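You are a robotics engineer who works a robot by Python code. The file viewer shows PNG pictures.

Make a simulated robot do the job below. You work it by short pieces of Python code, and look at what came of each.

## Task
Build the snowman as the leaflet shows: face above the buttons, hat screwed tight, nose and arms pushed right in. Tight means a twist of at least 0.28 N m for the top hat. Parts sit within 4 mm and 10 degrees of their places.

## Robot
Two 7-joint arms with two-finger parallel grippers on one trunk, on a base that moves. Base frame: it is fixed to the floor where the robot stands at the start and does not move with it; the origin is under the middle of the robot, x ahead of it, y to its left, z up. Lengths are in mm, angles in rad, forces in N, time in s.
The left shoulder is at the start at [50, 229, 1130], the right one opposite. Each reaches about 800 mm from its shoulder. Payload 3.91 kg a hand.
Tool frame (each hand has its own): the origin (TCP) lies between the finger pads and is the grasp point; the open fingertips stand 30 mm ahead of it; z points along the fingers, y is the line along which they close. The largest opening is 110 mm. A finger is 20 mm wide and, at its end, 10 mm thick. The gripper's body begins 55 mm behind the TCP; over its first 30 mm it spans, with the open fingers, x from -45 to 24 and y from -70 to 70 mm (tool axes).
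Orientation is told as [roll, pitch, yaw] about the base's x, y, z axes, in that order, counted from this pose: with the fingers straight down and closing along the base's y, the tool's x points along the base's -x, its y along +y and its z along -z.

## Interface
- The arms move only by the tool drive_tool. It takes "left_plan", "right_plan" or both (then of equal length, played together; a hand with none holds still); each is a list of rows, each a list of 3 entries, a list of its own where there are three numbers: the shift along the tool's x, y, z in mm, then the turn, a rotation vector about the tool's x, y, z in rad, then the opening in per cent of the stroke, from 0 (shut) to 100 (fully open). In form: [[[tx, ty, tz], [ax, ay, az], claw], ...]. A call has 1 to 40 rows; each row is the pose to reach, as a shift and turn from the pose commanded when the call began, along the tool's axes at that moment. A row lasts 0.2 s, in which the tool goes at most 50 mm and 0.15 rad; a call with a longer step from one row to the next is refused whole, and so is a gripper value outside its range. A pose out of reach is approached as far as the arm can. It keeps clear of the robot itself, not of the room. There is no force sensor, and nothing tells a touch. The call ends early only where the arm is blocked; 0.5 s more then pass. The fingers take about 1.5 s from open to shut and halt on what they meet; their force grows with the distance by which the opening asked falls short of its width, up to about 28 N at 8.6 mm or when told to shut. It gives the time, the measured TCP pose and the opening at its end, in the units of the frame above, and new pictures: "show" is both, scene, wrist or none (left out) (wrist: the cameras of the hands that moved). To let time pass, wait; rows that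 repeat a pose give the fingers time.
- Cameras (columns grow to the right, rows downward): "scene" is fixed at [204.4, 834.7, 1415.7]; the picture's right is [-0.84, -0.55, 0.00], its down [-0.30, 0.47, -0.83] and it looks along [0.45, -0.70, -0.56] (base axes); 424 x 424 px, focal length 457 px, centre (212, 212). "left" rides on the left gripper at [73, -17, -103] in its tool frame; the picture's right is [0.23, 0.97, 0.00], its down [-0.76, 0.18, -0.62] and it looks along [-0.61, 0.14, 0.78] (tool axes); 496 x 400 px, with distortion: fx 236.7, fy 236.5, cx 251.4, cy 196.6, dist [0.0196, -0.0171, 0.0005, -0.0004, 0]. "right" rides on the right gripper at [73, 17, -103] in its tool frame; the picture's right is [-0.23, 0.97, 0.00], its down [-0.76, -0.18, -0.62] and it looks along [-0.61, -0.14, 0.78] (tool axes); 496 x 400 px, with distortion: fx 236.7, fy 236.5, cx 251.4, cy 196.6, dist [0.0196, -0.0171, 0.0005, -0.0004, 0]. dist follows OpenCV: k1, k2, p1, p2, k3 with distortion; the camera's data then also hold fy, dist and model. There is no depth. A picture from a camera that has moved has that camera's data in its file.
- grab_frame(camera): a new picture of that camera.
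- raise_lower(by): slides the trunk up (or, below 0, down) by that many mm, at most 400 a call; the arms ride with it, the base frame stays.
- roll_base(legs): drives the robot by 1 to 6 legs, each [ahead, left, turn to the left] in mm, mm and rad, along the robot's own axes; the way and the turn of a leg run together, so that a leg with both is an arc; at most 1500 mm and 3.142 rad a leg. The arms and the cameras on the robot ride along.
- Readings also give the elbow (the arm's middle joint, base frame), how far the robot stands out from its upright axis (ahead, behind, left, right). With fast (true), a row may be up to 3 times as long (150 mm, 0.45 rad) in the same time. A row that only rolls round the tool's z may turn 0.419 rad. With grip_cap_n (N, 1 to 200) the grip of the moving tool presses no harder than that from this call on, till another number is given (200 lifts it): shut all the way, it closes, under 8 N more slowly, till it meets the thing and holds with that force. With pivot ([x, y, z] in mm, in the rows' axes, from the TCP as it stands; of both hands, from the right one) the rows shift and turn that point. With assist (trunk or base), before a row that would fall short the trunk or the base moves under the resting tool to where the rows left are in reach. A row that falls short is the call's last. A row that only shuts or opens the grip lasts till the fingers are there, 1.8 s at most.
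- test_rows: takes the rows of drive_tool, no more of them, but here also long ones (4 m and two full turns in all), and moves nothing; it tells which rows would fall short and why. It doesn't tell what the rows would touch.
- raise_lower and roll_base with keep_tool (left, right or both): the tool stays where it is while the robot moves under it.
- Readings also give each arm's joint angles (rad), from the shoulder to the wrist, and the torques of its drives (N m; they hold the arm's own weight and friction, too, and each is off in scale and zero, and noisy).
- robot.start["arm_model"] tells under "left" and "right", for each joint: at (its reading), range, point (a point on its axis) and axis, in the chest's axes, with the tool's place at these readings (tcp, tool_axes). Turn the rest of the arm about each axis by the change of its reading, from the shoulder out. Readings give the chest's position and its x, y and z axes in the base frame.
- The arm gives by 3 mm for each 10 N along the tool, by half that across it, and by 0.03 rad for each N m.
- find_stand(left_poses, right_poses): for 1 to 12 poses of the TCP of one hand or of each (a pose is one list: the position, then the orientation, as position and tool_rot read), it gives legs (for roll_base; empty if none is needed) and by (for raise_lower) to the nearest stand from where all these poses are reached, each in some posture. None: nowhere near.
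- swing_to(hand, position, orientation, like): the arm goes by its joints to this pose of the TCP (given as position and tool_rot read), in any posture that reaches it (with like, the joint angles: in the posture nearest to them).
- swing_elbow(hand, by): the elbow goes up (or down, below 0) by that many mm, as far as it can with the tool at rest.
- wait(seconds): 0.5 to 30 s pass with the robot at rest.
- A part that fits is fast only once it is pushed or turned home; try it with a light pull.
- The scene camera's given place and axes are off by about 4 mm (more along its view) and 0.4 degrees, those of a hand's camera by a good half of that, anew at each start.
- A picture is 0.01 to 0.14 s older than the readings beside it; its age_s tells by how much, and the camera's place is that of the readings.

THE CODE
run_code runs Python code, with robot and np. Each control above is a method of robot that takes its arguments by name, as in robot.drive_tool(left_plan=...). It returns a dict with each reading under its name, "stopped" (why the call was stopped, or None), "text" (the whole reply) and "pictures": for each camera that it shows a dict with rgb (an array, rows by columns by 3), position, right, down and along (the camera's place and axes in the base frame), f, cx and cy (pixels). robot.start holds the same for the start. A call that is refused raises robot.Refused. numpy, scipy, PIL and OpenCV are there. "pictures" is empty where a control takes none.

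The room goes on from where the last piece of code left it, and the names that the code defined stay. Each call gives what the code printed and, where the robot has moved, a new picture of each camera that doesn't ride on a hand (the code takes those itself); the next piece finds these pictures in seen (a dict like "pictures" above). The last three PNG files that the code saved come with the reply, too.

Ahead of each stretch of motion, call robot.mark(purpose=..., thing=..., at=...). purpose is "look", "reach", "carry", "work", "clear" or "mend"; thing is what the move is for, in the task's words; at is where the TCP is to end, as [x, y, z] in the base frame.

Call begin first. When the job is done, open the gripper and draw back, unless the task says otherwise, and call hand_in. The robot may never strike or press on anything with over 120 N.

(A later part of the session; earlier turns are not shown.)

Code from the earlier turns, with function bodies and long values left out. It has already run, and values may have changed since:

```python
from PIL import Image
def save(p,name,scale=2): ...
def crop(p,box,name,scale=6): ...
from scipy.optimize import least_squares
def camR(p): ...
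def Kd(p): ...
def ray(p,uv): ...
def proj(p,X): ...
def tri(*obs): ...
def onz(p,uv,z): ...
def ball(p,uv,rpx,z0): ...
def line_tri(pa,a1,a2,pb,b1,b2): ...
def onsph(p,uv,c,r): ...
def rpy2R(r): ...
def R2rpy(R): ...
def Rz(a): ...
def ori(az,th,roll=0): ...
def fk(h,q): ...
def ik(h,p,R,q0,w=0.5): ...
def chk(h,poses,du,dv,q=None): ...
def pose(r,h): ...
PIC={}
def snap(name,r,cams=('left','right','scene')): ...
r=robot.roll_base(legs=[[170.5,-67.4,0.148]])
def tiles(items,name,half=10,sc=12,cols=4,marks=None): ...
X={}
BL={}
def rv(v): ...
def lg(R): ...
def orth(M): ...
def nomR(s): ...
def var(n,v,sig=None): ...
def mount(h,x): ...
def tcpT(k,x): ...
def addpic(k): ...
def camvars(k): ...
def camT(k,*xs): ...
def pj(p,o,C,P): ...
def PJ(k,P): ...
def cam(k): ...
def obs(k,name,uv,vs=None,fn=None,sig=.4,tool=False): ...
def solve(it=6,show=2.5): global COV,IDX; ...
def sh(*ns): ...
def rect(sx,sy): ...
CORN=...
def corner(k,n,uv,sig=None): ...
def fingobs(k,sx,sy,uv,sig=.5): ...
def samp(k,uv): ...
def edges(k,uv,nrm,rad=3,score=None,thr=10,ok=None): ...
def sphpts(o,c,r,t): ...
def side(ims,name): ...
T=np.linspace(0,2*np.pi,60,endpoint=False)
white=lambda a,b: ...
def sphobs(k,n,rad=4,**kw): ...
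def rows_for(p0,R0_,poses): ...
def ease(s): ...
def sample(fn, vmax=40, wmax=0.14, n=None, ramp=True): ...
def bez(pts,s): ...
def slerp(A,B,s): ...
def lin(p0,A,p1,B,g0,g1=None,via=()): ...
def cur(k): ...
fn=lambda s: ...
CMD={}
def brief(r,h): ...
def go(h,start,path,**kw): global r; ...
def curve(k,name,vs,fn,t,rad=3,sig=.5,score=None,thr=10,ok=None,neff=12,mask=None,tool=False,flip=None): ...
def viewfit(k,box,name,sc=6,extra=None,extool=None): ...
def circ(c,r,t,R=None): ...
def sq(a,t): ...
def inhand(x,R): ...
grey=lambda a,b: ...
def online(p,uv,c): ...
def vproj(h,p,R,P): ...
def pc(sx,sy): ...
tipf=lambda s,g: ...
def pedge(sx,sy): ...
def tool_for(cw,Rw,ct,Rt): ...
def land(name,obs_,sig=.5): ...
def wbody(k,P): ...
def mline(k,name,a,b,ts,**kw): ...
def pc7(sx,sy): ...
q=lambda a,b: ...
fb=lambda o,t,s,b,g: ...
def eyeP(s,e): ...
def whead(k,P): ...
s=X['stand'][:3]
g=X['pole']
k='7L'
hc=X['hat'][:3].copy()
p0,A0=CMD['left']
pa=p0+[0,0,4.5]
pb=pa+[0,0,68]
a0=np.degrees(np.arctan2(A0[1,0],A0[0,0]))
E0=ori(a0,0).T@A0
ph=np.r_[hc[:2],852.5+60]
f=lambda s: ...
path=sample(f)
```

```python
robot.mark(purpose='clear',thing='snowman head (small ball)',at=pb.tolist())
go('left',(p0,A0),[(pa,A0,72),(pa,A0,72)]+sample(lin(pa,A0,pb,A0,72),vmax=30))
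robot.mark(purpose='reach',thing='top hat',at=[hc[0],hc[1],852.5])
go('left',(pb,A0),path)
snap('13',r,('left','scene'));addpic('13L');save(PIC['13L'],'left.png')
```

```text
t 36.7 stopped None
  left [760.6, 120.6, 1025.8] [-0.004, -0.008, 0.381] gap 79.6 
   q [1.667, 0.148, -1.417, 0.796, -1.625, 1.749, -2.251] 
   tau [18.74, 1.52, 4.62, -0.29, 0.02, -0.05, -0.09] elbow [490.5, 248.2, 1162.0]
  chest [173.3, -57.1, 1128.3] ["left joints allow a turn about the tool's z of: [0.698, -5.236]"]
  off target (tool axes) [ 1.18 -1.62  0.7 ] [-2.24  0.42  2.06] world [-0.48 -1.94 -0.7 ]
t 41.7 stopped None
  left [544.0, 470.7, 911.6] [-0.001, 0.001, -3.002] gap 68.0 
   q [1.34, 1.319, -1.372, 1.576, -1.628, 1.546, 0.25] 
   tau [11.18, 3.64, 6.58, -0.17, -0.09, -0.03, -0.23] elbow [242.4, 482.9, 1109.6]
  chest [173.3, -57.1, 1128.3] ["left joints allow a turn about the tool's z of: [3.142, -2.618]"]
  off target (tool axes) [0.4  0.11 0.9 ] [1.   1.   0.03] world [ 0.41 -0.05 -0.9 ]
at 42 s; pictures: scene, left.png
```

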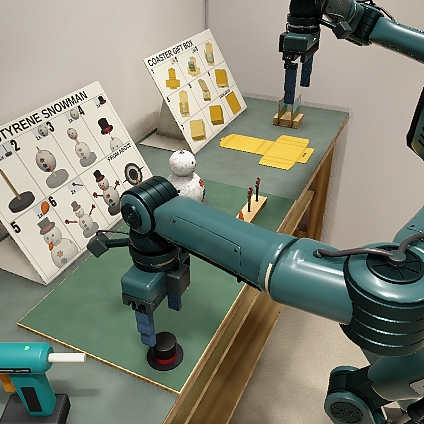

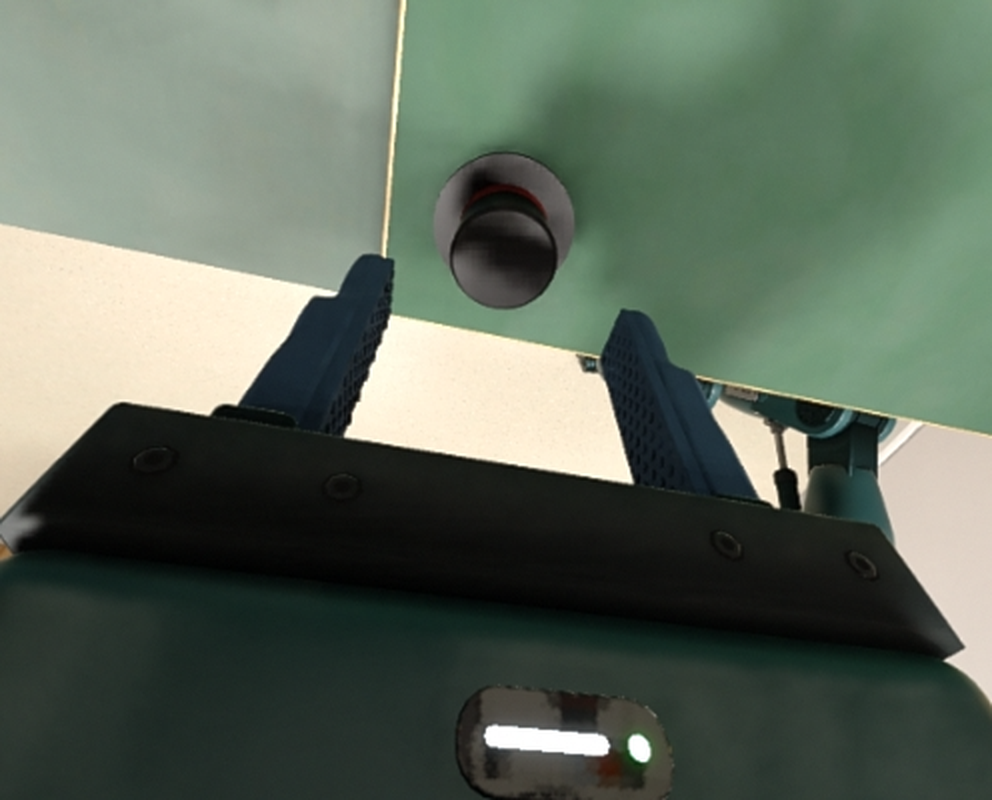

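```python
def hatobs(k,rads=(3,1.5)):
    for rad in rads:
        curve(k,'hat',['hat'],lambda o,t,x:circ(x[:3]-[0,0,.5],x[3],t),T,rad=rad,score=[0,1,-.3],thr=10,ok=lambda a,b:b[1]>b[0]+12 or b.min()>170)
        curve(k,'brim',['hat','brim'],lambda o,t,x,b:circ(np.r_[x[:2],b[0]],b[1],t),T,rad=rad,score=[-.6,0,-.4],thr=8,ok=lambda a,b:a[0]>a[1]-4 and a[0]>75)
        solve()
hatobs('13L');sh('hat','T13L')
p0,A0=CMD['left'];pe,Ae=cur('13L');print(pe-p0)
pg=np.r_[X['hat'][:2],852.3]-(pe-p0)
go('left',(p0,A0),sample(lin(p0,A0,pg,A0,62,52),vmax=22)+[(pg,A0,20)],grip_cap_n=18)
snap('14',r,('left','scene'));addpic('14L');save(PIC['14L'],'left.png')
```

```text
hat [543.69 471.01 844.4   20.03] +- [0.33 0.36 0.65 0.11]
T13L [-0.62 -0.25 -0.08 -0.71  2.12  0.79] +- [0.37 0.38 0.46 1.08 1.08 1.11]
[-0.21 -0.3  -0.98]
t 44.1 stopped None
  left [542.7, 471.0, 853.2] [-0.003, -0.001, -3.003] gap 37.7 
   q [1.229, 1.292, -1.412, 1.538, -1.662, 1.398, 0.243] 
   tau [11.51, 4.09, 6.42, -0.2, -0.12, -0.04, -0.26] elbow [248.5, 481.0, 1094.5]
  chest [173.3, -57.1, 1128.3] ["left joints allow a turn about the tool's z of: [3.142, -2.618]"]
  off target (tool axes) [-1.24  0.14  0.08] [ 3.   -1.    1.04] world [-1.21 -0.32 -0.08]
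at 44 s; pictures: scene, left.png
```

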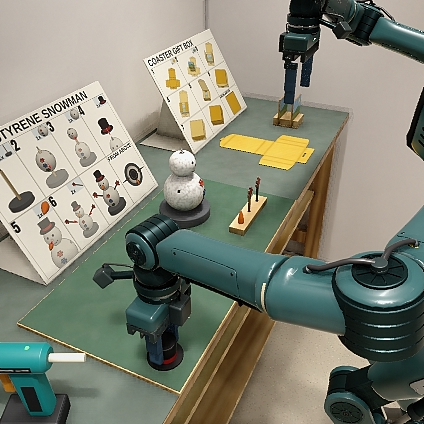

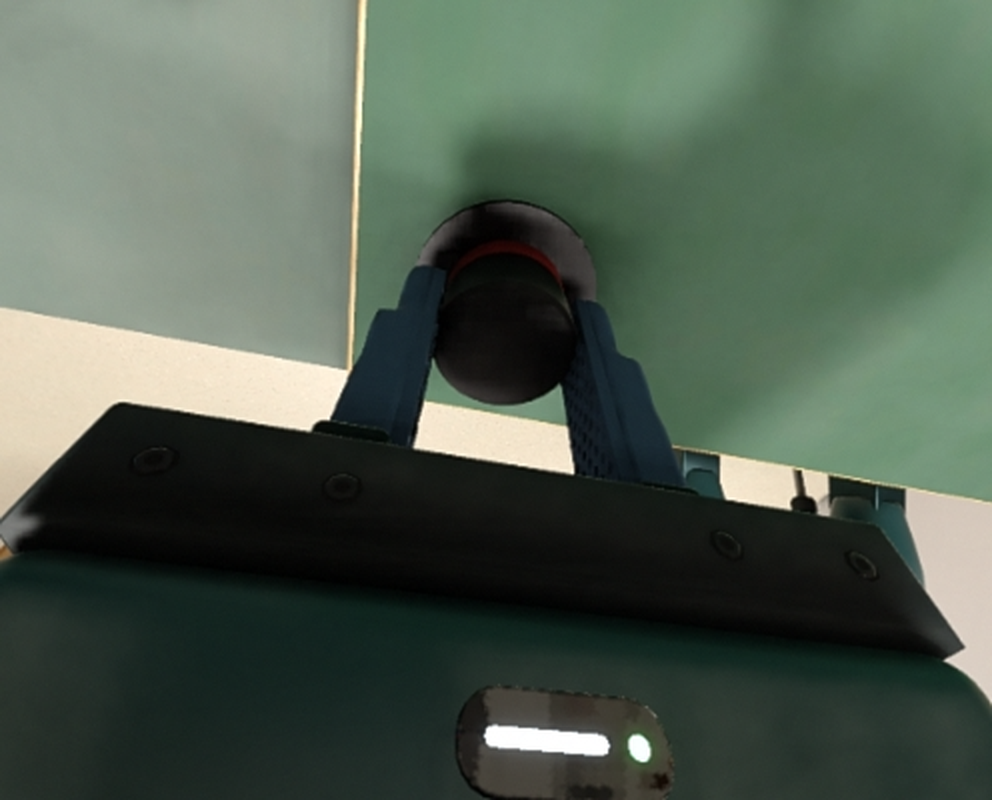

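```python
var('hatH',[0,0,8.5,0,0,0],[5,.3,5,8,8,1])
RT=ori(0,0).T
def hatT(x,z): return x[:3]+inhand(x,RT)[1]@[0,0,z]
BL['tsame']=(['T14L','hatH','hat'],lambda t,b,g:(tcpT('14L',t)[0]+tcpT('14L',t)[1]@b[:3]-g[:3])/[.8,.8,.3],False)
def hatin(k,v):
    for rad in(3,1.5):
        curve(k,'hat',[v,'hat'],lambda o,t,x,h:circ(hatT(x,-.5),h[3],t,inhand(x,RT)[1]),T,rad=rad,score=[.3,.4,.3],thr=10,ok=lambda a,b:b.max()>85 and b[1]>=b[2]-3,tool=True,mask=lambda e:e[:,1]>180)
        curve(k,'brim',[v,'hat','brim'],lambda o,t,x,h,b:circ(hatT(x,b[0]-h[2]),b[1]+.3,t,inhand(x,RT)[1]),np.linspace(0,2*np.pi,120),rad=rad,score=[0,1,-.3],thr=10,ok=lambda a,b:b[1]>b[0]+8 or b.min()>130,tool=True,mask=lambda e:e[:,1]<135)
        solve()
hatin('14L','hatH');sh('hatH','hat','brim','T14L')
viewfit('14L',(195,85,315,215),'a.png',7)
HH=35.5
ct=hatT(X['hatH'],-HH);st=X['stand'][:3].copy();AZ1=130
R1=ori(AZ1,0);p1=st+[0,0,150.2+12]-R1@ct;p0,A0=CMD['left']
f=lambda s:(bez([p0,p0+[0,0,170],p1+[-50,70,35],p1],s),ori(8+(AZ1-8)*np.clip((s-.06)/.94,0,1),0),20)
path=sample(f,vmax=35);print(len(path),p1,robot.test_rows(left_plan=rows_for(p0,A0,path+[(p1-[0,0,20],ori(AZ1-a,0),20) for a in(0,100,200,310)]))['text'])
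```

```text
hatH [ 0.82 -0.09  7.49  0.5  -3.57  0.  ] +- [0.39 0.18 0.62 6.49 7.61 1.  ]
hat [543.76 470.95 844.61  20.  ] +- [0.33 0.34 0.62 0.11]
brim [812.21  29.79] +- [0.66 0.1 ]
T14L [ 0.69 -0.06 -0.87  0.41 -0.92  0.55] +- [0.5  0.49 0.42 1.1  1.1  1.1 ]
18 [ 760.95  119.76 1034.86] every row is in reach
at 44 s; pictures: scene, a.png
```

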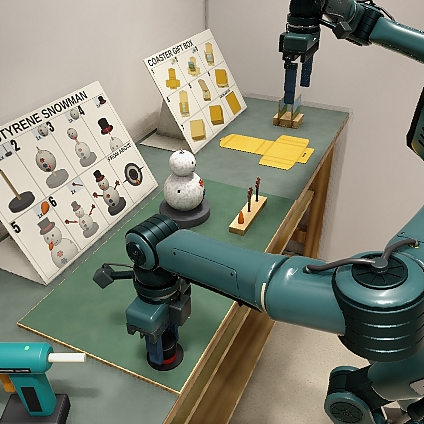

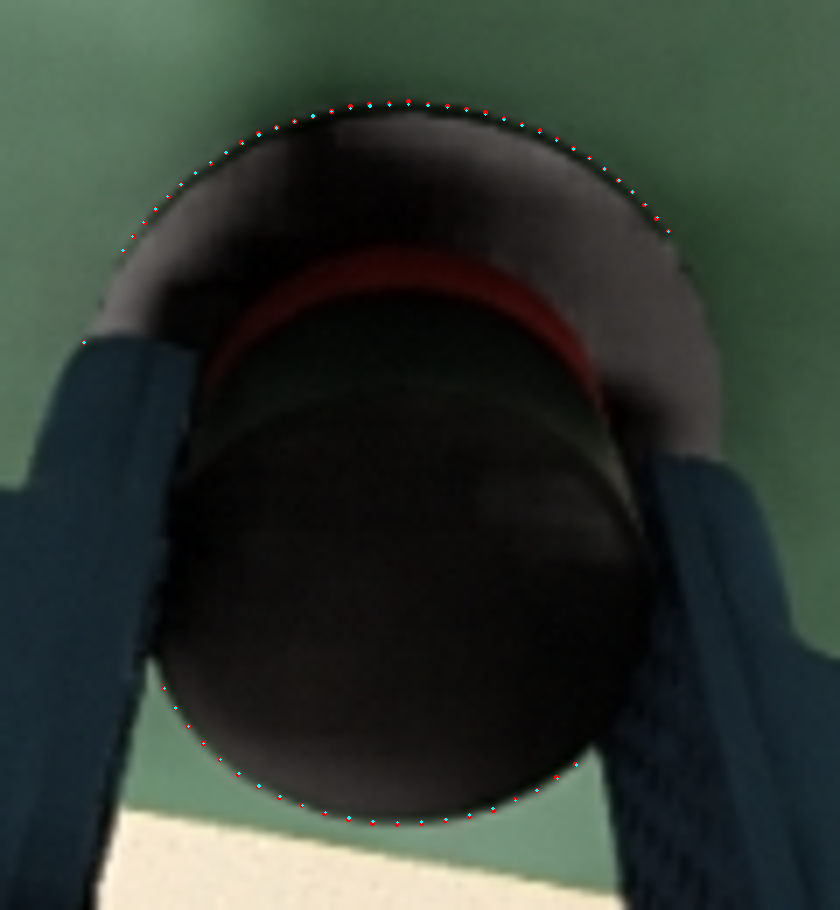

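```python
p1=p1+[.4,1.5,.5];path=sample(f,vmax=35)
robot.mark(purpose='carry',thing='top hat',at=(p1-[0,0,18]).tolist())
go('left',(p0,A0),path)
snap('15',r,('left','scene'));addpic('15L');save(PIC['15L'],'left.png');crop(PIC['15S'],(150,105,220,235),'a.png',8)
```

```text
t 48.2 stopped None
  left [761.9, 120.3, 1032.8] [-0.001, 0.002, -0.872] gap 37.7 
   q [1.7, 0.126, -1.45, 0.747, -1.587, 1.761, 2.756] 
   tau [19.18, 0.16, 4.53, -0.9, 0.02, 0.09, -0.16] elbow [488.7, 239.8, 1169.6]
  chest [174.5, -56.7, 1125.2] ["left joints allow a turn about the tool's z of: [5.76, -0.175]"]
  off target (tool axes) [-1.08 -0.2   2.56] [ 1.    2.   -0.67] world [ 0.55 -0.96 -2.56]
at 48 s; pictures: scene, left.png, a.png
```

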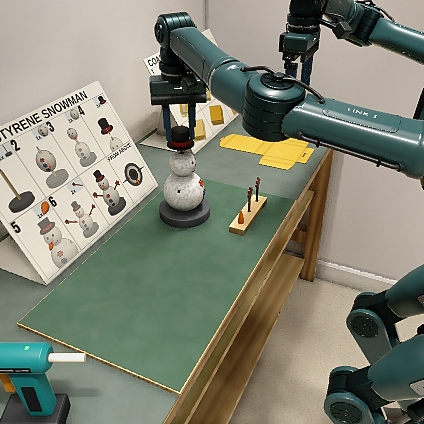

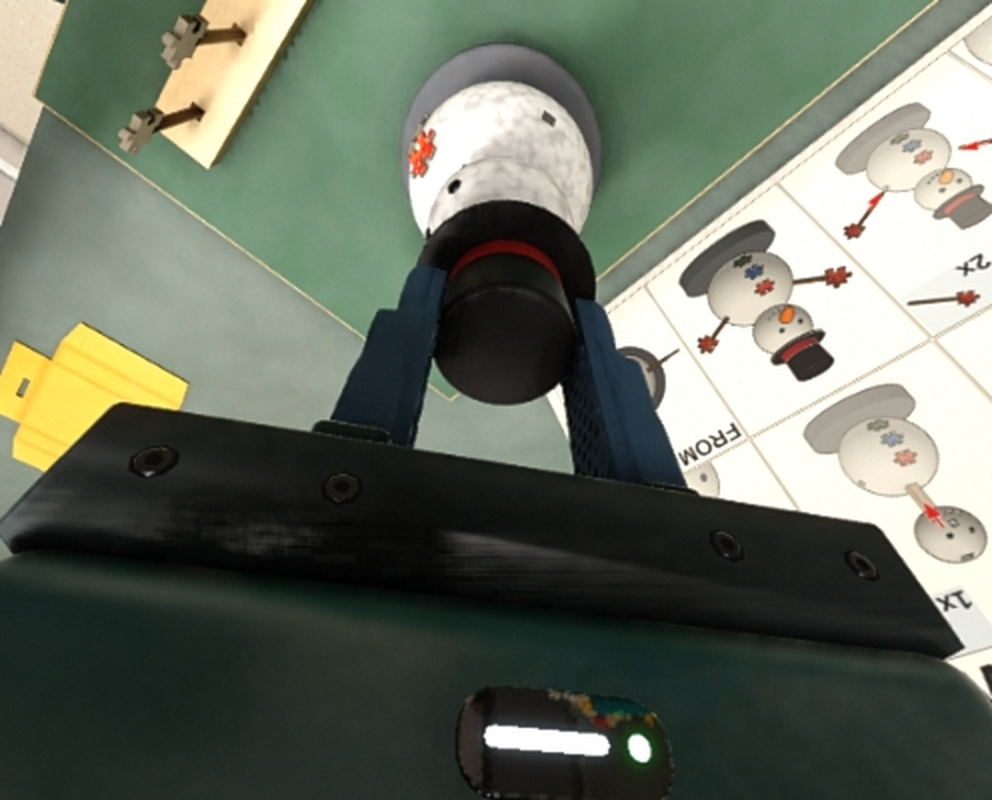

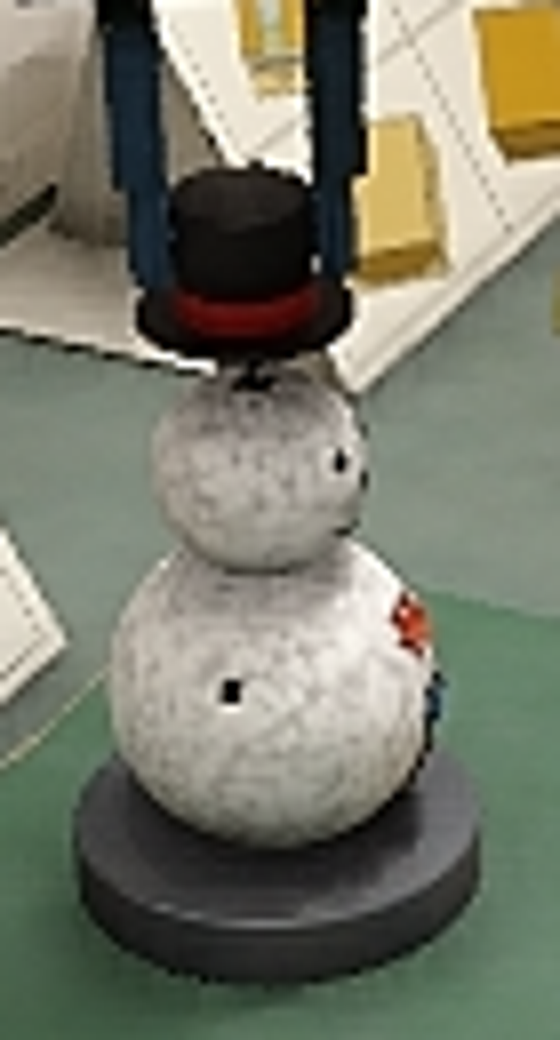

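```python
corner('15L','mFR',(35/2,96/2));corner('15L','mBR',(450/2,400.5/2));corner('15L','r4',(209/2,168/2),.6)
var('armL',[44.5,28.5],[1.5,2])
def bodyP(b,az,el,r): return b+r*np.array([np.cos(np.radians(el))*np.cos(np.radians(az)),np.cos(np.radians(el))*np.sin(np.radians(az)),np.sin(np.radians(el))])
solve()
def standobs(k,vmax=85,rads=(3,1.5),b='b12'):
    for rad in rads:
        curve(k,'body',['stand',b,'body'],fb,T,rad=rad,score=[-.5,0,-.5],thr=25,ok=lambda a,b:a.min()>130 and b.max()<150,mask=lambda e:e[:,1]<vmax+25)
        curve(k,'stand',['stand'],lambda o,t,x:circ(x[:3]-[0,0,1],x[3]+1,t),T,rad=rad,score=[-.2,.3,-.8],thr=8,ok=lambda a,b:a[2]>a[1]-3 and b[1]>b[2]+8,mask=lambda e:e[:,1]<vmax)
        solve()
standobs('15L')
hatin('15L','hatH')
for rad in(3,1.5):
    curve('15S','head',['stand','h12','head'],fb,T,rad=rad,thr=15,mask=lambda e:(e[:,0]<172)|((e[:,0]>193)&(e[:,1]<158)))
    def wh(t,x,z): a,A=tcpT('15L',t);return a+A@hatT(x,z)
    curve('15S','brim',['T15L','hatH'],lambda o,t,tt,x:circ(wh(tt,x,-34),30,t),T,rad=rad,score=[.33]*3,thr=20,mask=lambda e:(e[:,1]>142)&((e[:,0]<176)|(e[:,0]>188)))
    solve()
sh('T15L','hatH','h12','b12','stand')
print('hat bottom',wh(X['T15L'],X['hatH'],-HH)-X['stand'][:3],'cmd off',cur('15L')[0]-CMD['left'][0])
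side([viewfit('15L',(195,12,315,210),None,5),viewfit('15S',(155,115,215,232),None,8)],'a.png')
```

```text
T15L [0.65 0.64 0.09 1.29 0.43 0.6 ] +- [0.33 0.35 0.41 1.   1.   1.03]
hatH [ 0.59 -0.06  7.84  0.49 -3.1   0.  ] +- [0.37 0.17 0.57 5.88 7.45 1.  ]
h12 [ -0.16   0.06 114.4 ] +- [0.22 0.21 0.69]
b12 [-0.12  0.17 44.01] +- [0.17 0.14 0.68]
stand [760.25 120.26 829.81  58.43] +- [0.33 0.24 0.76 0.14]
hat bottom [  1.69   1.25 159.75] cmd off [ 1.2  -0.32 -2.47]
at 48 s; pictures: a.png
```

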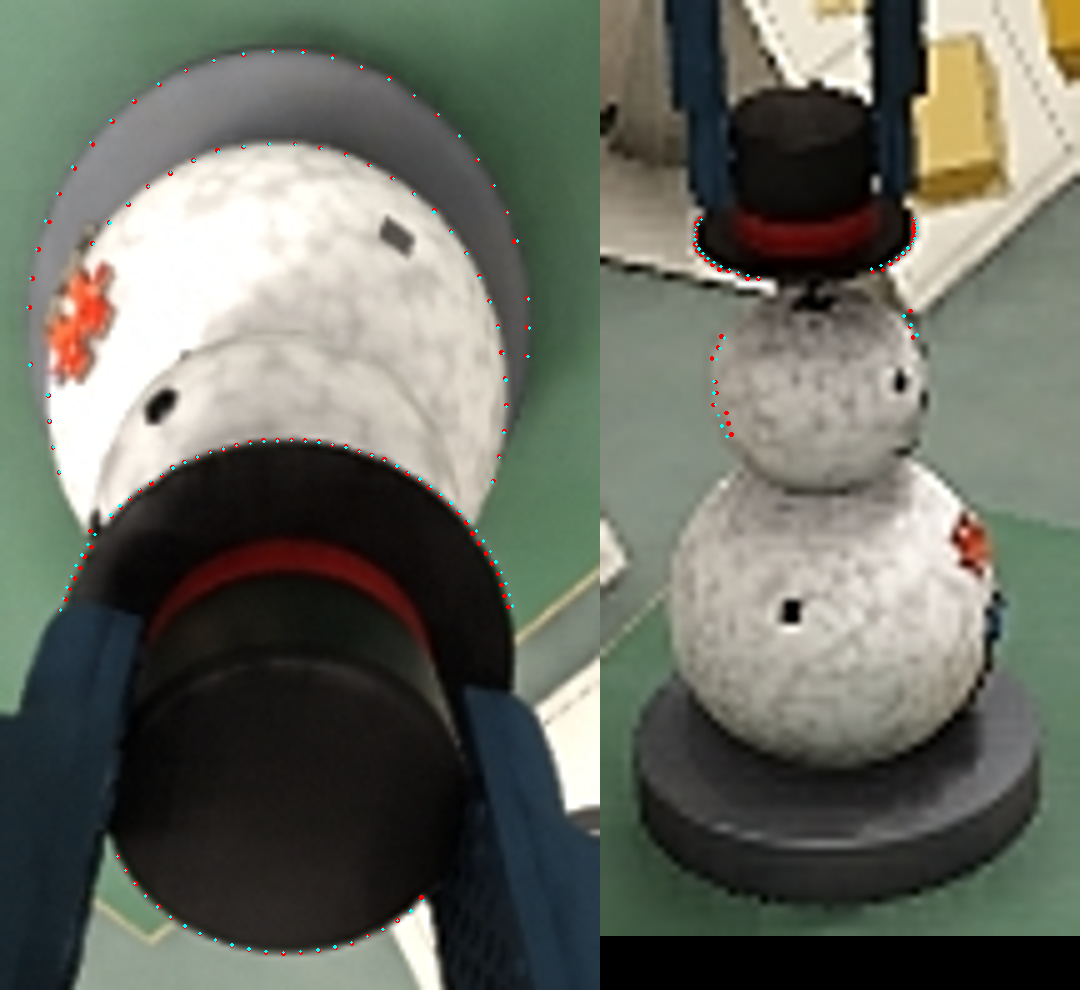

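```python
p0,A0=CMD['left'];p1=p0+[-1.7,-1.25,-15]
go('left',(p0,A0),sample(lin(p0,A0,p1,A0,20,via=[p0+[-2.6,-1.9,-3]]),vmax=3))
snap('16',r,('left','scene'));addpic('16L')
def relpose(k,ref,mask=None):
    # fixed marks followed from picture ref into picture k
    out=[]
    for key in [q for q in BL if q[0]=='pt' and q[1]==ref and q[2] in CORN]:
        v,sx,sy=CORN[key[2]];P=rect(sx,sy)(X[v]);a=PJ(ref,P)[0]-BL[key][1](*[X[n] for n in BL[key][0]])*(.6);b=PJ(k,P)[0]
        g=np.mgrid[-6:7,-6:7].transpose(1,2,0)[...,::-1].astype(float)
        t=samp(ref,g+a)
        if not(8<b[0]<488 and 8<b[1]<392): continue
        def res(d):
            s=samp(k,g+b+d);return ((s-s.mean((0,1)))/s.std()-(t-t.mean((0,1)))/t.std()).ravel()
        z=least_squares(res,[0.,0.],diff_step=None,x_scale=1,method='lm');out.append((key[2],b+z.x,z.x,round(z.cost,1)))
    return out
for n,uv,d,c in relpose('16L','15L'): print(n,uv,d,c);corner('16L',n,uv)
standobs('16L',rads=(2,));var('hat16',X['hatH'],[5,.3,5,15,15,1]);hatin('16L','hat16')
sh('hat16');print('hat bottom',cur('16L')[0]+cur('16L')[1]@hatT(X['hat16'],-HH)-X['stand'][:3],'cmd off',cur('16L')[0]-CMD['left'][0])
side([viewfit('16L',(195,12,315,210),None,5),viewfit('16S',(155,115,215,232),None,8)],'a.png')
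```

```text
t 49.7 stopped None
  left [759.5, 117.8, 1023.2] [0.002, 0.003, -0.874] gap 37.7 
   q [1.681, 0.143, -1.452, 0.787, -1.588, 1.745, 2.777] 
   tau [14.26, 0.91, 2.55, -0.93, -0.17, -0.23, -0.16] elbow [492.3, 243.7, 1162.3]
  chest [173.8, -56.2, 1125.3] ["left joints allow a turn about the tool's z of: [5.76, -0.175]"]
  off target (tool axes) [-1.59 -1.54 -2.84] [-2.    3.    1.34] world [-0.15 -2.21  2.84]
mFR [15.04 50.08] [ 1.23 -0.65] 1.7
mBR [228.74 202.25] [ 1.43 -1.75] 58.8
r4 [104.09  86.74] [ 0.19 -0.74] 1.8
hat16 [ 0.58 -0.04  7.91  0.51  3.59  0.  ] +- [ 0.54  0.21  0.64  8.58 14.19  1.  ]
hat bottom [ -1.26  -1.3  150.86] cmd off [-0.36 -1.55  3.81]
at 50 s; pictures: scene, a.png
```

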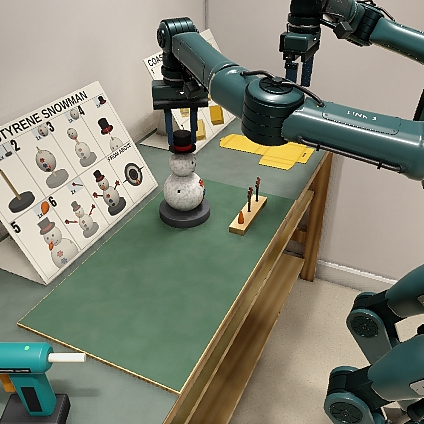

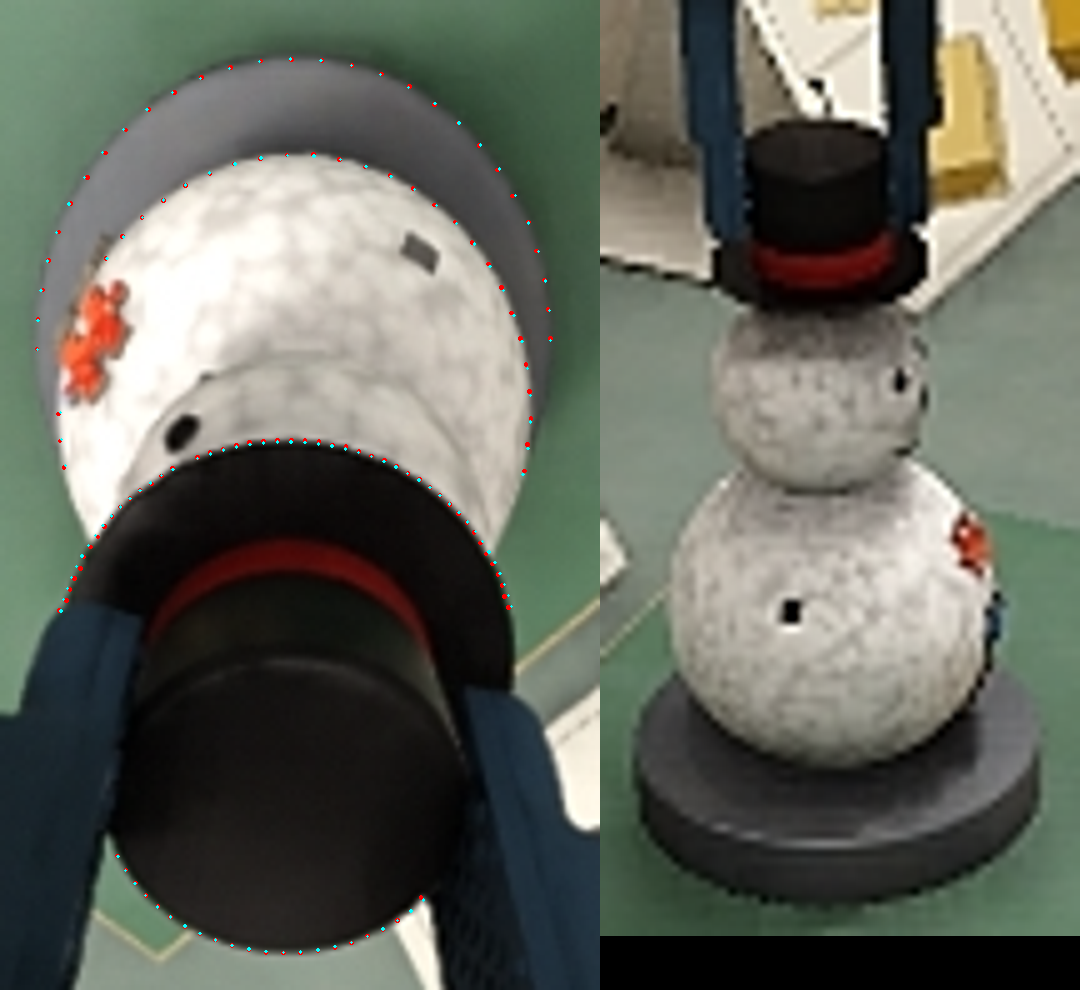

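```python
BL.pop(('pt','16L','mBR'))
p0,A0=CMD['left'];p1=p0+[1.0,1.1,3.5]
go('left',(p0,A0),[(p0+[.2,.2,2.5],A0,20),(p0+[.6,.7,3.5],A0,20),(p1,A0,20)])
def hatmeas(n,ref,show=True):
    k=n+'L';snap(n,r,('left','scene'));addpic(k)
    for nm,uv,d,c in relpose(k,ref):
        if c<15: corner(k,nm,uv)
    standobs(k,rads=(2.5,1.5));var('hat'+n,X['hatH'],[5,.3,5,10,10,1]);hatin(k,'hat'+n)
    print('in hand',X['hat'+n]);print('hat bottom',cur(k)[0]+cur(k)[1]@hatT(X['hat'+n],-HH)-X['stand'][:3],'cmd off',cur(k)[0]-CMD['left'][0],lg(CMD['left'][1].T@cur(k)[1])*1000)
    if show: side([viewfit(k,(195,12,315,210),None,4),viewfit(n+'S',(155,115,215,232),None,7)],'a.png')
hatmeas('17','16L')
```

```text
t 50.7 stopped None
  left [759.8, 119.9, 1020.7] [0.001, 0.007, -0.872] gap 37.7 
   q [1.681, 0.141, -1.454, 0.784, -1.588, 1.745, 2.773] 
   tau [19.77, 1.94, 4.29, -0.5, -0.14, -0.11, -0.14] elbow [492.3, 243.7, 1162.3]
  chest [174.4, -58.1, 1125.8] ["left joints allow a turn about the tool's z of: [5.76, -0.175]"]
  off target (tool axes) [-0.38 -1.43  3.16] [-1.    7.   -0.66] world [-0.85 -1.21 -3.16]
in hand [ 0.43 -0.01  7.93  0.82  0.2   0.  ]
hat bottom [ -0.35   0.27 149.  ] cmd off [-0.34 -1.   -1.64] [ 2.16  5.18 -0.23]
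at 51 s; pictures: scene, a.png
```

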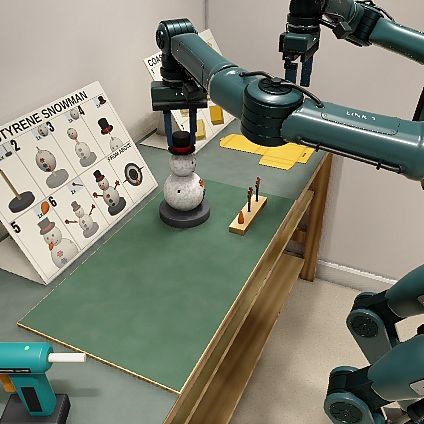

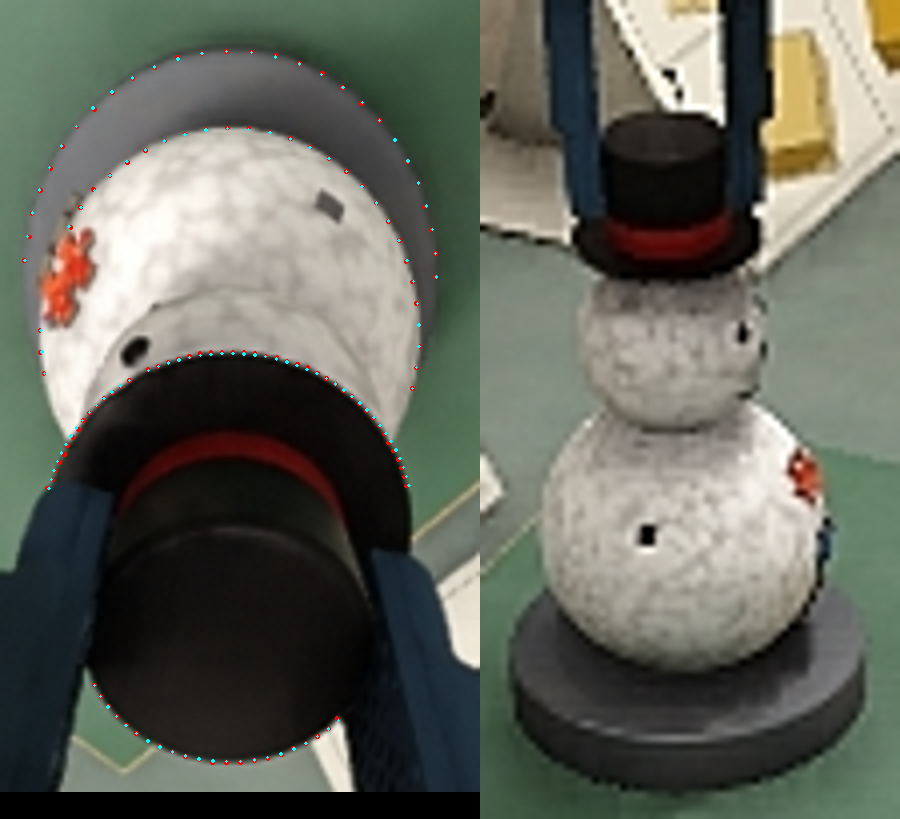

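```python
p0,A0=CMD['left'];p1=p0+[0.2,0,-7]
go('left',(p0,A0),sample(lin(p0,A0,p1,A0,20),vmax=2.5))
hatmeas('18','17L')
```

```text
t 51.8 stopped None
  left [760.8, 120.6, 1018.2] [0.001, 0.005, -0.872] gap 37.7 
   q [1.672, 0.145, -1.456, 0.787, -1.592, 1.738, 2.773] 
   tau [16.81, 0.42, 3.68, -0.92, -0.16, -0.09, -0.21] elbow [491.7, 244.0, 1160.3]
  chest [173.9, -58.1, 1126.1] ["left joints allow a turn about the tool's z of: [5.76, -0.175]"]
  off target (tool axes) [-0.35 -0.37 -1.34] [-1.    5.   -0.66] world [-0.05 -0.51  1.34]
in hand [ 0.34 -0.02  8.14  1.69  0.35  0.  ]
hat bottom [ -0.32   0.23 145.26] cmd off [-0.53 -0.88  1.67] [ 1.8   3.62 -0.77]
at 52 s; pictures: scene, a.png
```

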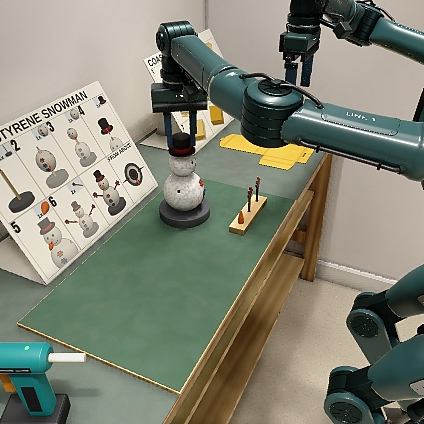

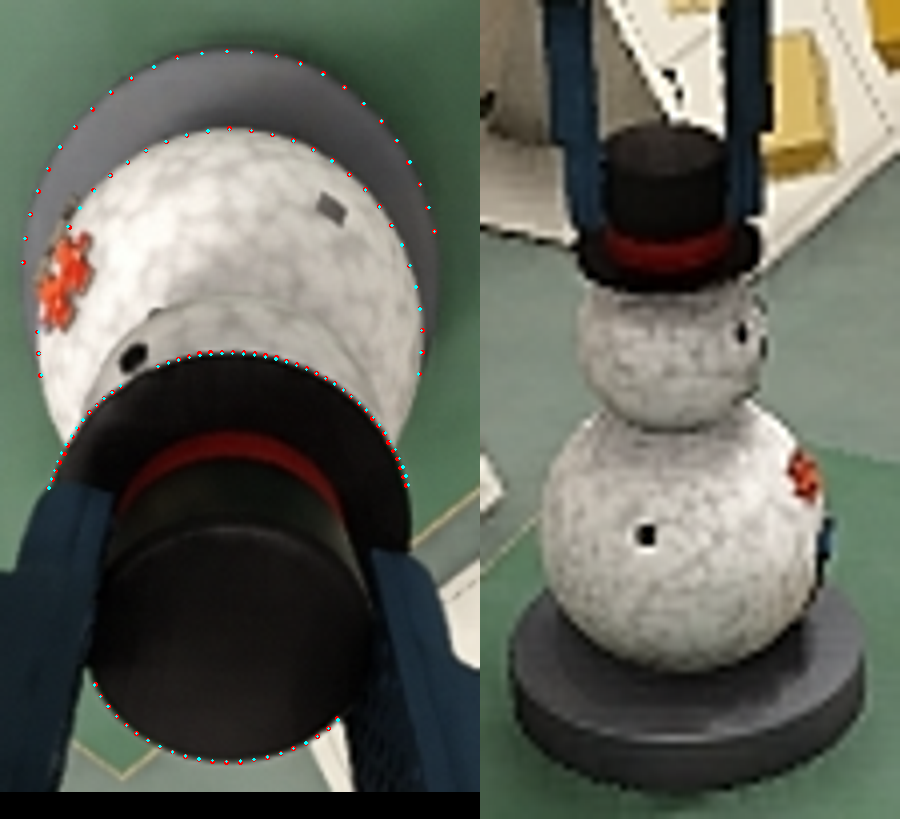

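```python
robot.mark(purpose='work',thing='top hat (screw it tight)',at=(CMD['left'][0]-[0,0,3]).tolist())
def roll(a,g=20,step=.3,dz=0):
    p0,A0=CMD['left'];n=int(np.ceil(abs(a)/step))
    return go('left',(p0,A0),[(p0+[0,0,dz*(i+1)/n],A0@rv([0,0,a*(i+1)/n]),g) for i in range(n)])
roll(2.8)
def quick(n):
    k=n+'L';snap(n,r,('left','scene'));addpic(k)
    standobs(k,rads=(3,1.5));var('hat'+n,X['hatH'],[5,.3,5,10,10,1]);hatin(k,'hat'+n)
    print('in hand',X['hat'+n]);print('hat bottom',cur(k)[0]+cur(k)[1]@hatT(X['hat'+n],-HH)-X['stand'][:3],'cmd off',cur(k)[0]-CMD['left'][0],lg(CMD['left'][1].T@cur(k)[1])*1000)
    side([viewfit(k,(0,0,496,230),None,2),viewfit(n+'S',(155,115,215,232),None,5)],'a.png')
quick('19')
```

```text
t 54.2 stopped None
  left [760.5, 120.7, 1017.7] [-0.004, 0.001, 2.615] gap 37.7 
   q [1.677, 0.152, -1.47, 0.799, -1.58, 1.728, -0.016] 
   tau [17.01, 0.36, 3.77, -0.82, 0.01, -0.61, -0.26] elbow [494.3, 249.6, 1160.9]
  chest [173.9, -57.9, 1125.9] ["left joints allow a turn about the tool's z of: [2.967, -2.967]"]
  off target (tool axes) [-0.1   0.53 -0.84] [ 4.    0.99 -4.48] world [-0.35 -0.41  0.84]
in hand [ 0.5   0.01  7.77 -0.93 -0.48  0.  ]
hat bottom [  0.62  -0.28 144.91] cmd off [-0.58 -0.79  1.  ] [ 3.37  0.33 -4.66]
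at 54 s; pictures: scene, a.png
```

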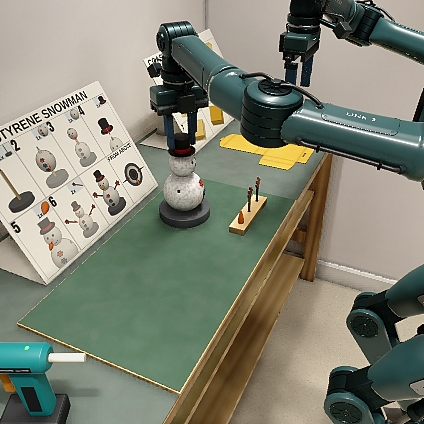

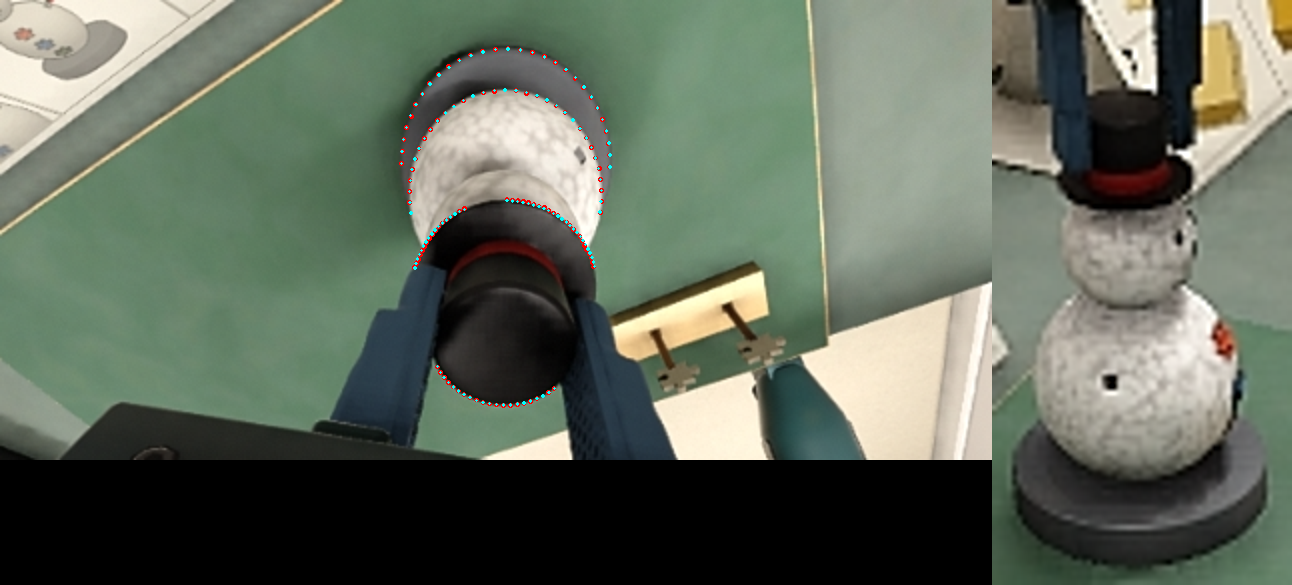

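```python
for i in range(2):
    roll(1.4)
    if r['left_joint torques'][6]<-.4 or r['stopped']: break
quick('20')
```

```text
t 55.6 stopped None
  left [759.1, 121.1, 1017.9] [0.001, -0.003, 1.216] gap 37.6 
   q [1.679, 0.148, -1.475, 0.794, -1.576, 1.728, -1.419] 
   tau [17.35, 0.26, 3.94, -0.99, -0.01, -0.58, -0.25] elbow [491.9, 246.8, 1158.6]
  chest [173.9, -57.9, 1125.9] ["left joints allow a turn about the tool's z of: [1.571, -4.363]"]
  off target (tool axes) [ 0.62  1.64 -1.04] [-1.01 -3.   -5.48] world [-1.75 -0.01  1.04]
t 57.2 stopped None
  left [759.1, 121.1, 1017.6] [0.001, -0.001, -0.186] gap 37.6 
   q [1.679, 0.152, -1.477, 0.798, -1.573, 1.724, -2.819] 
   tau [17.05, 0.63, 3.96, -1.2, -0.16, -0.14, -0.25] elbow [491.9, 246.8, 1158.6]
  chest [174.1, -58.1, 1125.9] ["left joints allow a turn about the tool's z of: [0.175, -5.76]"]
  off target (tool axes) [ 1.72 -0.34 -0.74] [-1.   -1.   -3.48] world [-1.75 -0.01  0.74]
in hand [ 0.5  -0.04  7.77  1.65  0.03  0.  ]
hat bottom [ -0.51  -0.05 144.62] cmd off [-0.73 -0.7   0.68] [-0.48 -0.59 -3.11]
at 57 s; pictures: scene, a.png
```

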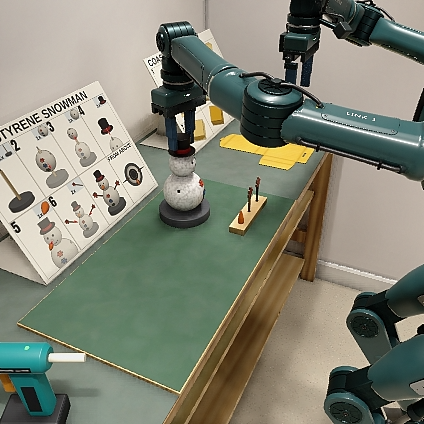

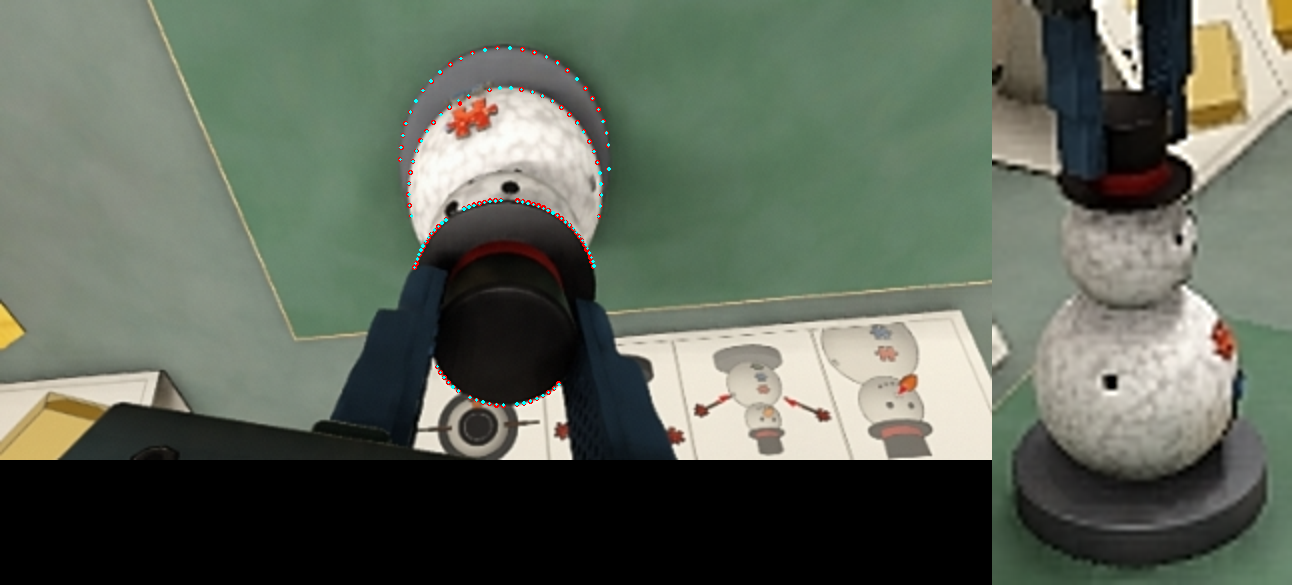

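```python
def redc(k):
    im=PIC[k]['rgb'].astype(float)[140:162,177:186];w=np.clip(im[...,0]-im[...,1]-8,0,None)
    return (w.sum(1)@(np.arange(140,162)+.5))/w.sum()
def brimedge(k):
    im=PIC[k]['rgb'].astype(float).mean(2)[:,177:186].mean(1);return im[152:162].round()
for k in['16S','17S','18S','19S','20S']: print(k,redc(k),brimedge(k))
print(PJ('20S',[st+[-10,16,150],st+[-10,16,151]]))
for k in['16L','17L','18L','19L','20L']: print(k,fk('left',PIC[k]['q'])[0],PIC[k]['r']['chest position'])
```

```text
16S 148.76810265811181 [  3.  14.  33.  64.  70.  84.  89. 103. 147. 164.]
17S 149.82618025751074 [  7.   5.   4.  45.  85.  94.  97. 107. 136. 155.]
18S 151.49425887265136 [ 26.  16.   5.   3.   8.  85.  76. 103. 113. 133.]
19S 151.7183742183742 [ 27.  23.   6.   6.   0.  66.  82. 101. 114. 133.]
20S 151.88090010976947 [ 24.  24.   7.   6.   6.  50. 110. 110. 129. 146.]
[[181.22 152.57]
 [181.2  152.15]]
16L [ 604.85   90.91 -102.5 ] [173.8, -56.2, 1125.3]
17L [ 605.     90.83 -102.98] [174.4, -58.1, 1125.8]
18L [ 605.68   92.44 -108.33] [173.9, -58.1, 1126.1]
19L [ 605.58   92.87 -108.41] [173.9, -57.9, 1125.9]
20L [ 605.72   92.71 -108.83] [174.1, -58.1, 1125.9]
at 57 s; pictures: none, as the robot has not moved
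```

```python
def btn(p):
    im=p['rgb'].astype(float)[174:194,192:208];w=np.clip(im[...,0]-im[...,1]-40,0,None)
    return np.array([w.sum(0)@(np.arange(192,208)+.5),w.sum(1)@(np.arange(174,194)+.5)])/max(w.sum(),1)
B0=btn(PIC['20S']);print(B0,btn(PIC['15S']))
def rewind(a,cap,dz=0):
    p0,A0=CMD['left'];n=int(np.ceil(a/.41))
    A1=A0@rv([0,0,-a]);p1=p0+[0,0,dz]
    go('left',(p0,A0),[(p0,A0,50)]+[(p0,A0@rv([0,0,-a*(i+1)/n]),50) for i in range(n)]+[(p1,A1,50)]*(dz!=0)+[(p1,A1,20)],grip_cap_n=cap)
def status():
    PIC['tmp']=robot.grab_frame(camera='scene')['pictures']['scene']
    b=btn(PIC['tmp'])-B0;t=r['left_joint torques'][6];print('   >>> tau7',t,'button shift',b,'band',round(redc('tmp'),2));return t,b
rewind(5.6,9,dz=2.0)
status()
for i in range(4):
    roll(1.4,step=.35,dz=0)
    t,b=status()
    if t<-.37 or r['stopped'] or abs(b).max()>.6: break
```

```text
[201.3  183.27] [201.48 183.1 ]
t 62.6 stopped None
  left [759.5, 121.0, 1017.8] [0.0, 0.005, -0.874] gap 38.2 
   q [1.684, 0.143, -1.489, 0.784, -1.562, 1.726, 2.77] 
   tau [19.48, 1.33, 4.18, -1.16, -0.41, -0.34, -0.17] elbow [491.9, 246.2, 1161.1]
  chest [174.1, -58.1, 1125.9] ["left joints allow a turn about the tool's z of: [5.76, -0.175]"]
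  off target (tool axes) [ 0.79 -1.11  1.06] [-0.    5.    1.34] world [-1.35 -0.11 -1.06]
   >>> tau7 -0.17 button shift [-0.04 -0.05] band 151.83
t 63.9 stopped None
  left [759.4, 121.2, 1017.7] [-0.004, 0.003, -2.273] gap 38.2 
   q [1.684, 0.147, -1.487, 0.789, -1.564, 1.726, 1.374] 
   tau [20.55, 0.88, 5.14, -0.46, 0.01, -0.54, -0.25] elbow [491.8, 249.5, 1162.1]
  chest [174.4, -57.8, 1125.9] ["left joints allow a turn about the tool's z of: [4.363, -1.571]"]
  off target (tool axes) [-0.87 -1.17  1.16] [4.   3.   0.33] world [-1.45  0.09 -1.16]
   >>> tau7 -0.25 button shift [-0.22  0.17] band 152.18
t 65.1 stopped None
  left [761.0, 119.8, 1016.0] [-0.003, -0.001, 2.609] gap 38.2 
   q [1.684, 0.145, -1.487, 0.787, -1.564, 1.724, -0.028] 
   tau [18.52, 0.69, 4.93, -0.48, 0.19, -0.2, -0.23] elbow [491.8, 249.5, 1162.1]
  chest [174.5, -57.9, 1125.9] ["left joints allow a turn about the tool's z of: [2.967, -2.967]"]
  off target (tool axes) [0.79 1.05 2.86] [ 3.   -1.    1.52] world [ 0.15 -1.31 -2.86]
   >>> tau7 -0.23 button shift [-0.62  0.32] band 151.9
at 65 s; pictures: scene
```

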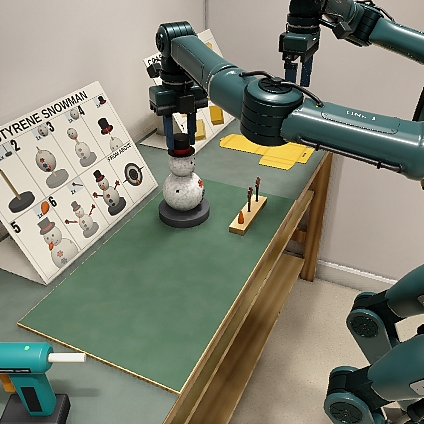

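```python
snap('21',r,('left','scene'))
side([viewfit(k,(155,115,215,232),None,7) for k in('15S','19S','21S')],'a.png')
side([viewfit('19L',(150,0,450,230),None,2),Image.fromarray(PIC['21L']['rgb']).crop((150,0,450,230)).resize((600,460),Image.BICUBIC)],'b.png')
def shift(k,ref,box):
    g=np.mgrid[box[1]:box[3],box[0]:box[2]].transpose(1,2,0)[...,::-1]+.5
    t=samp(ref,g)
    def res(d):
        s=samp(k,g+d);return ((s-s.mean((0,1)))/s.std()-(t-t.mean((0,1)))/t.std()).ravel()
    return least_squares(res,[0.01,0.01],method='lm').x
for b in[(156,200,213,230),(175,186,183,196),(196,176,208,192),(162,175,172,200)]: print(b,shift('21S','19S',b),shift('21S','15S',b))
for b in[(335,120,420,200),(200,15,310,75),(275,65,302,90)]: print(b,shift('21L','19L',b))
```

```text
(156, 200, 213, 230) [-0.63 -0.12] [-0.71 -0.09]
(175, 186, 183, 196) [-1.19 -0.09] [-1.33 -0.16]
(196, 176, 208, 192) [-0.74  0.24] [-0.83  0.2 ]
(162, 175, 172, 200) [-0.65 -0.2 ] [-0.69 -0.2 ]
(335, 120, 420, 200) [ 1.14 -0.11]
(200, 15, 310, 75) [ 0.1  -0.93]
(275, 65, 302, 90) [0.85 0.72]
at 65 s; pictures: a.png, b.png
```

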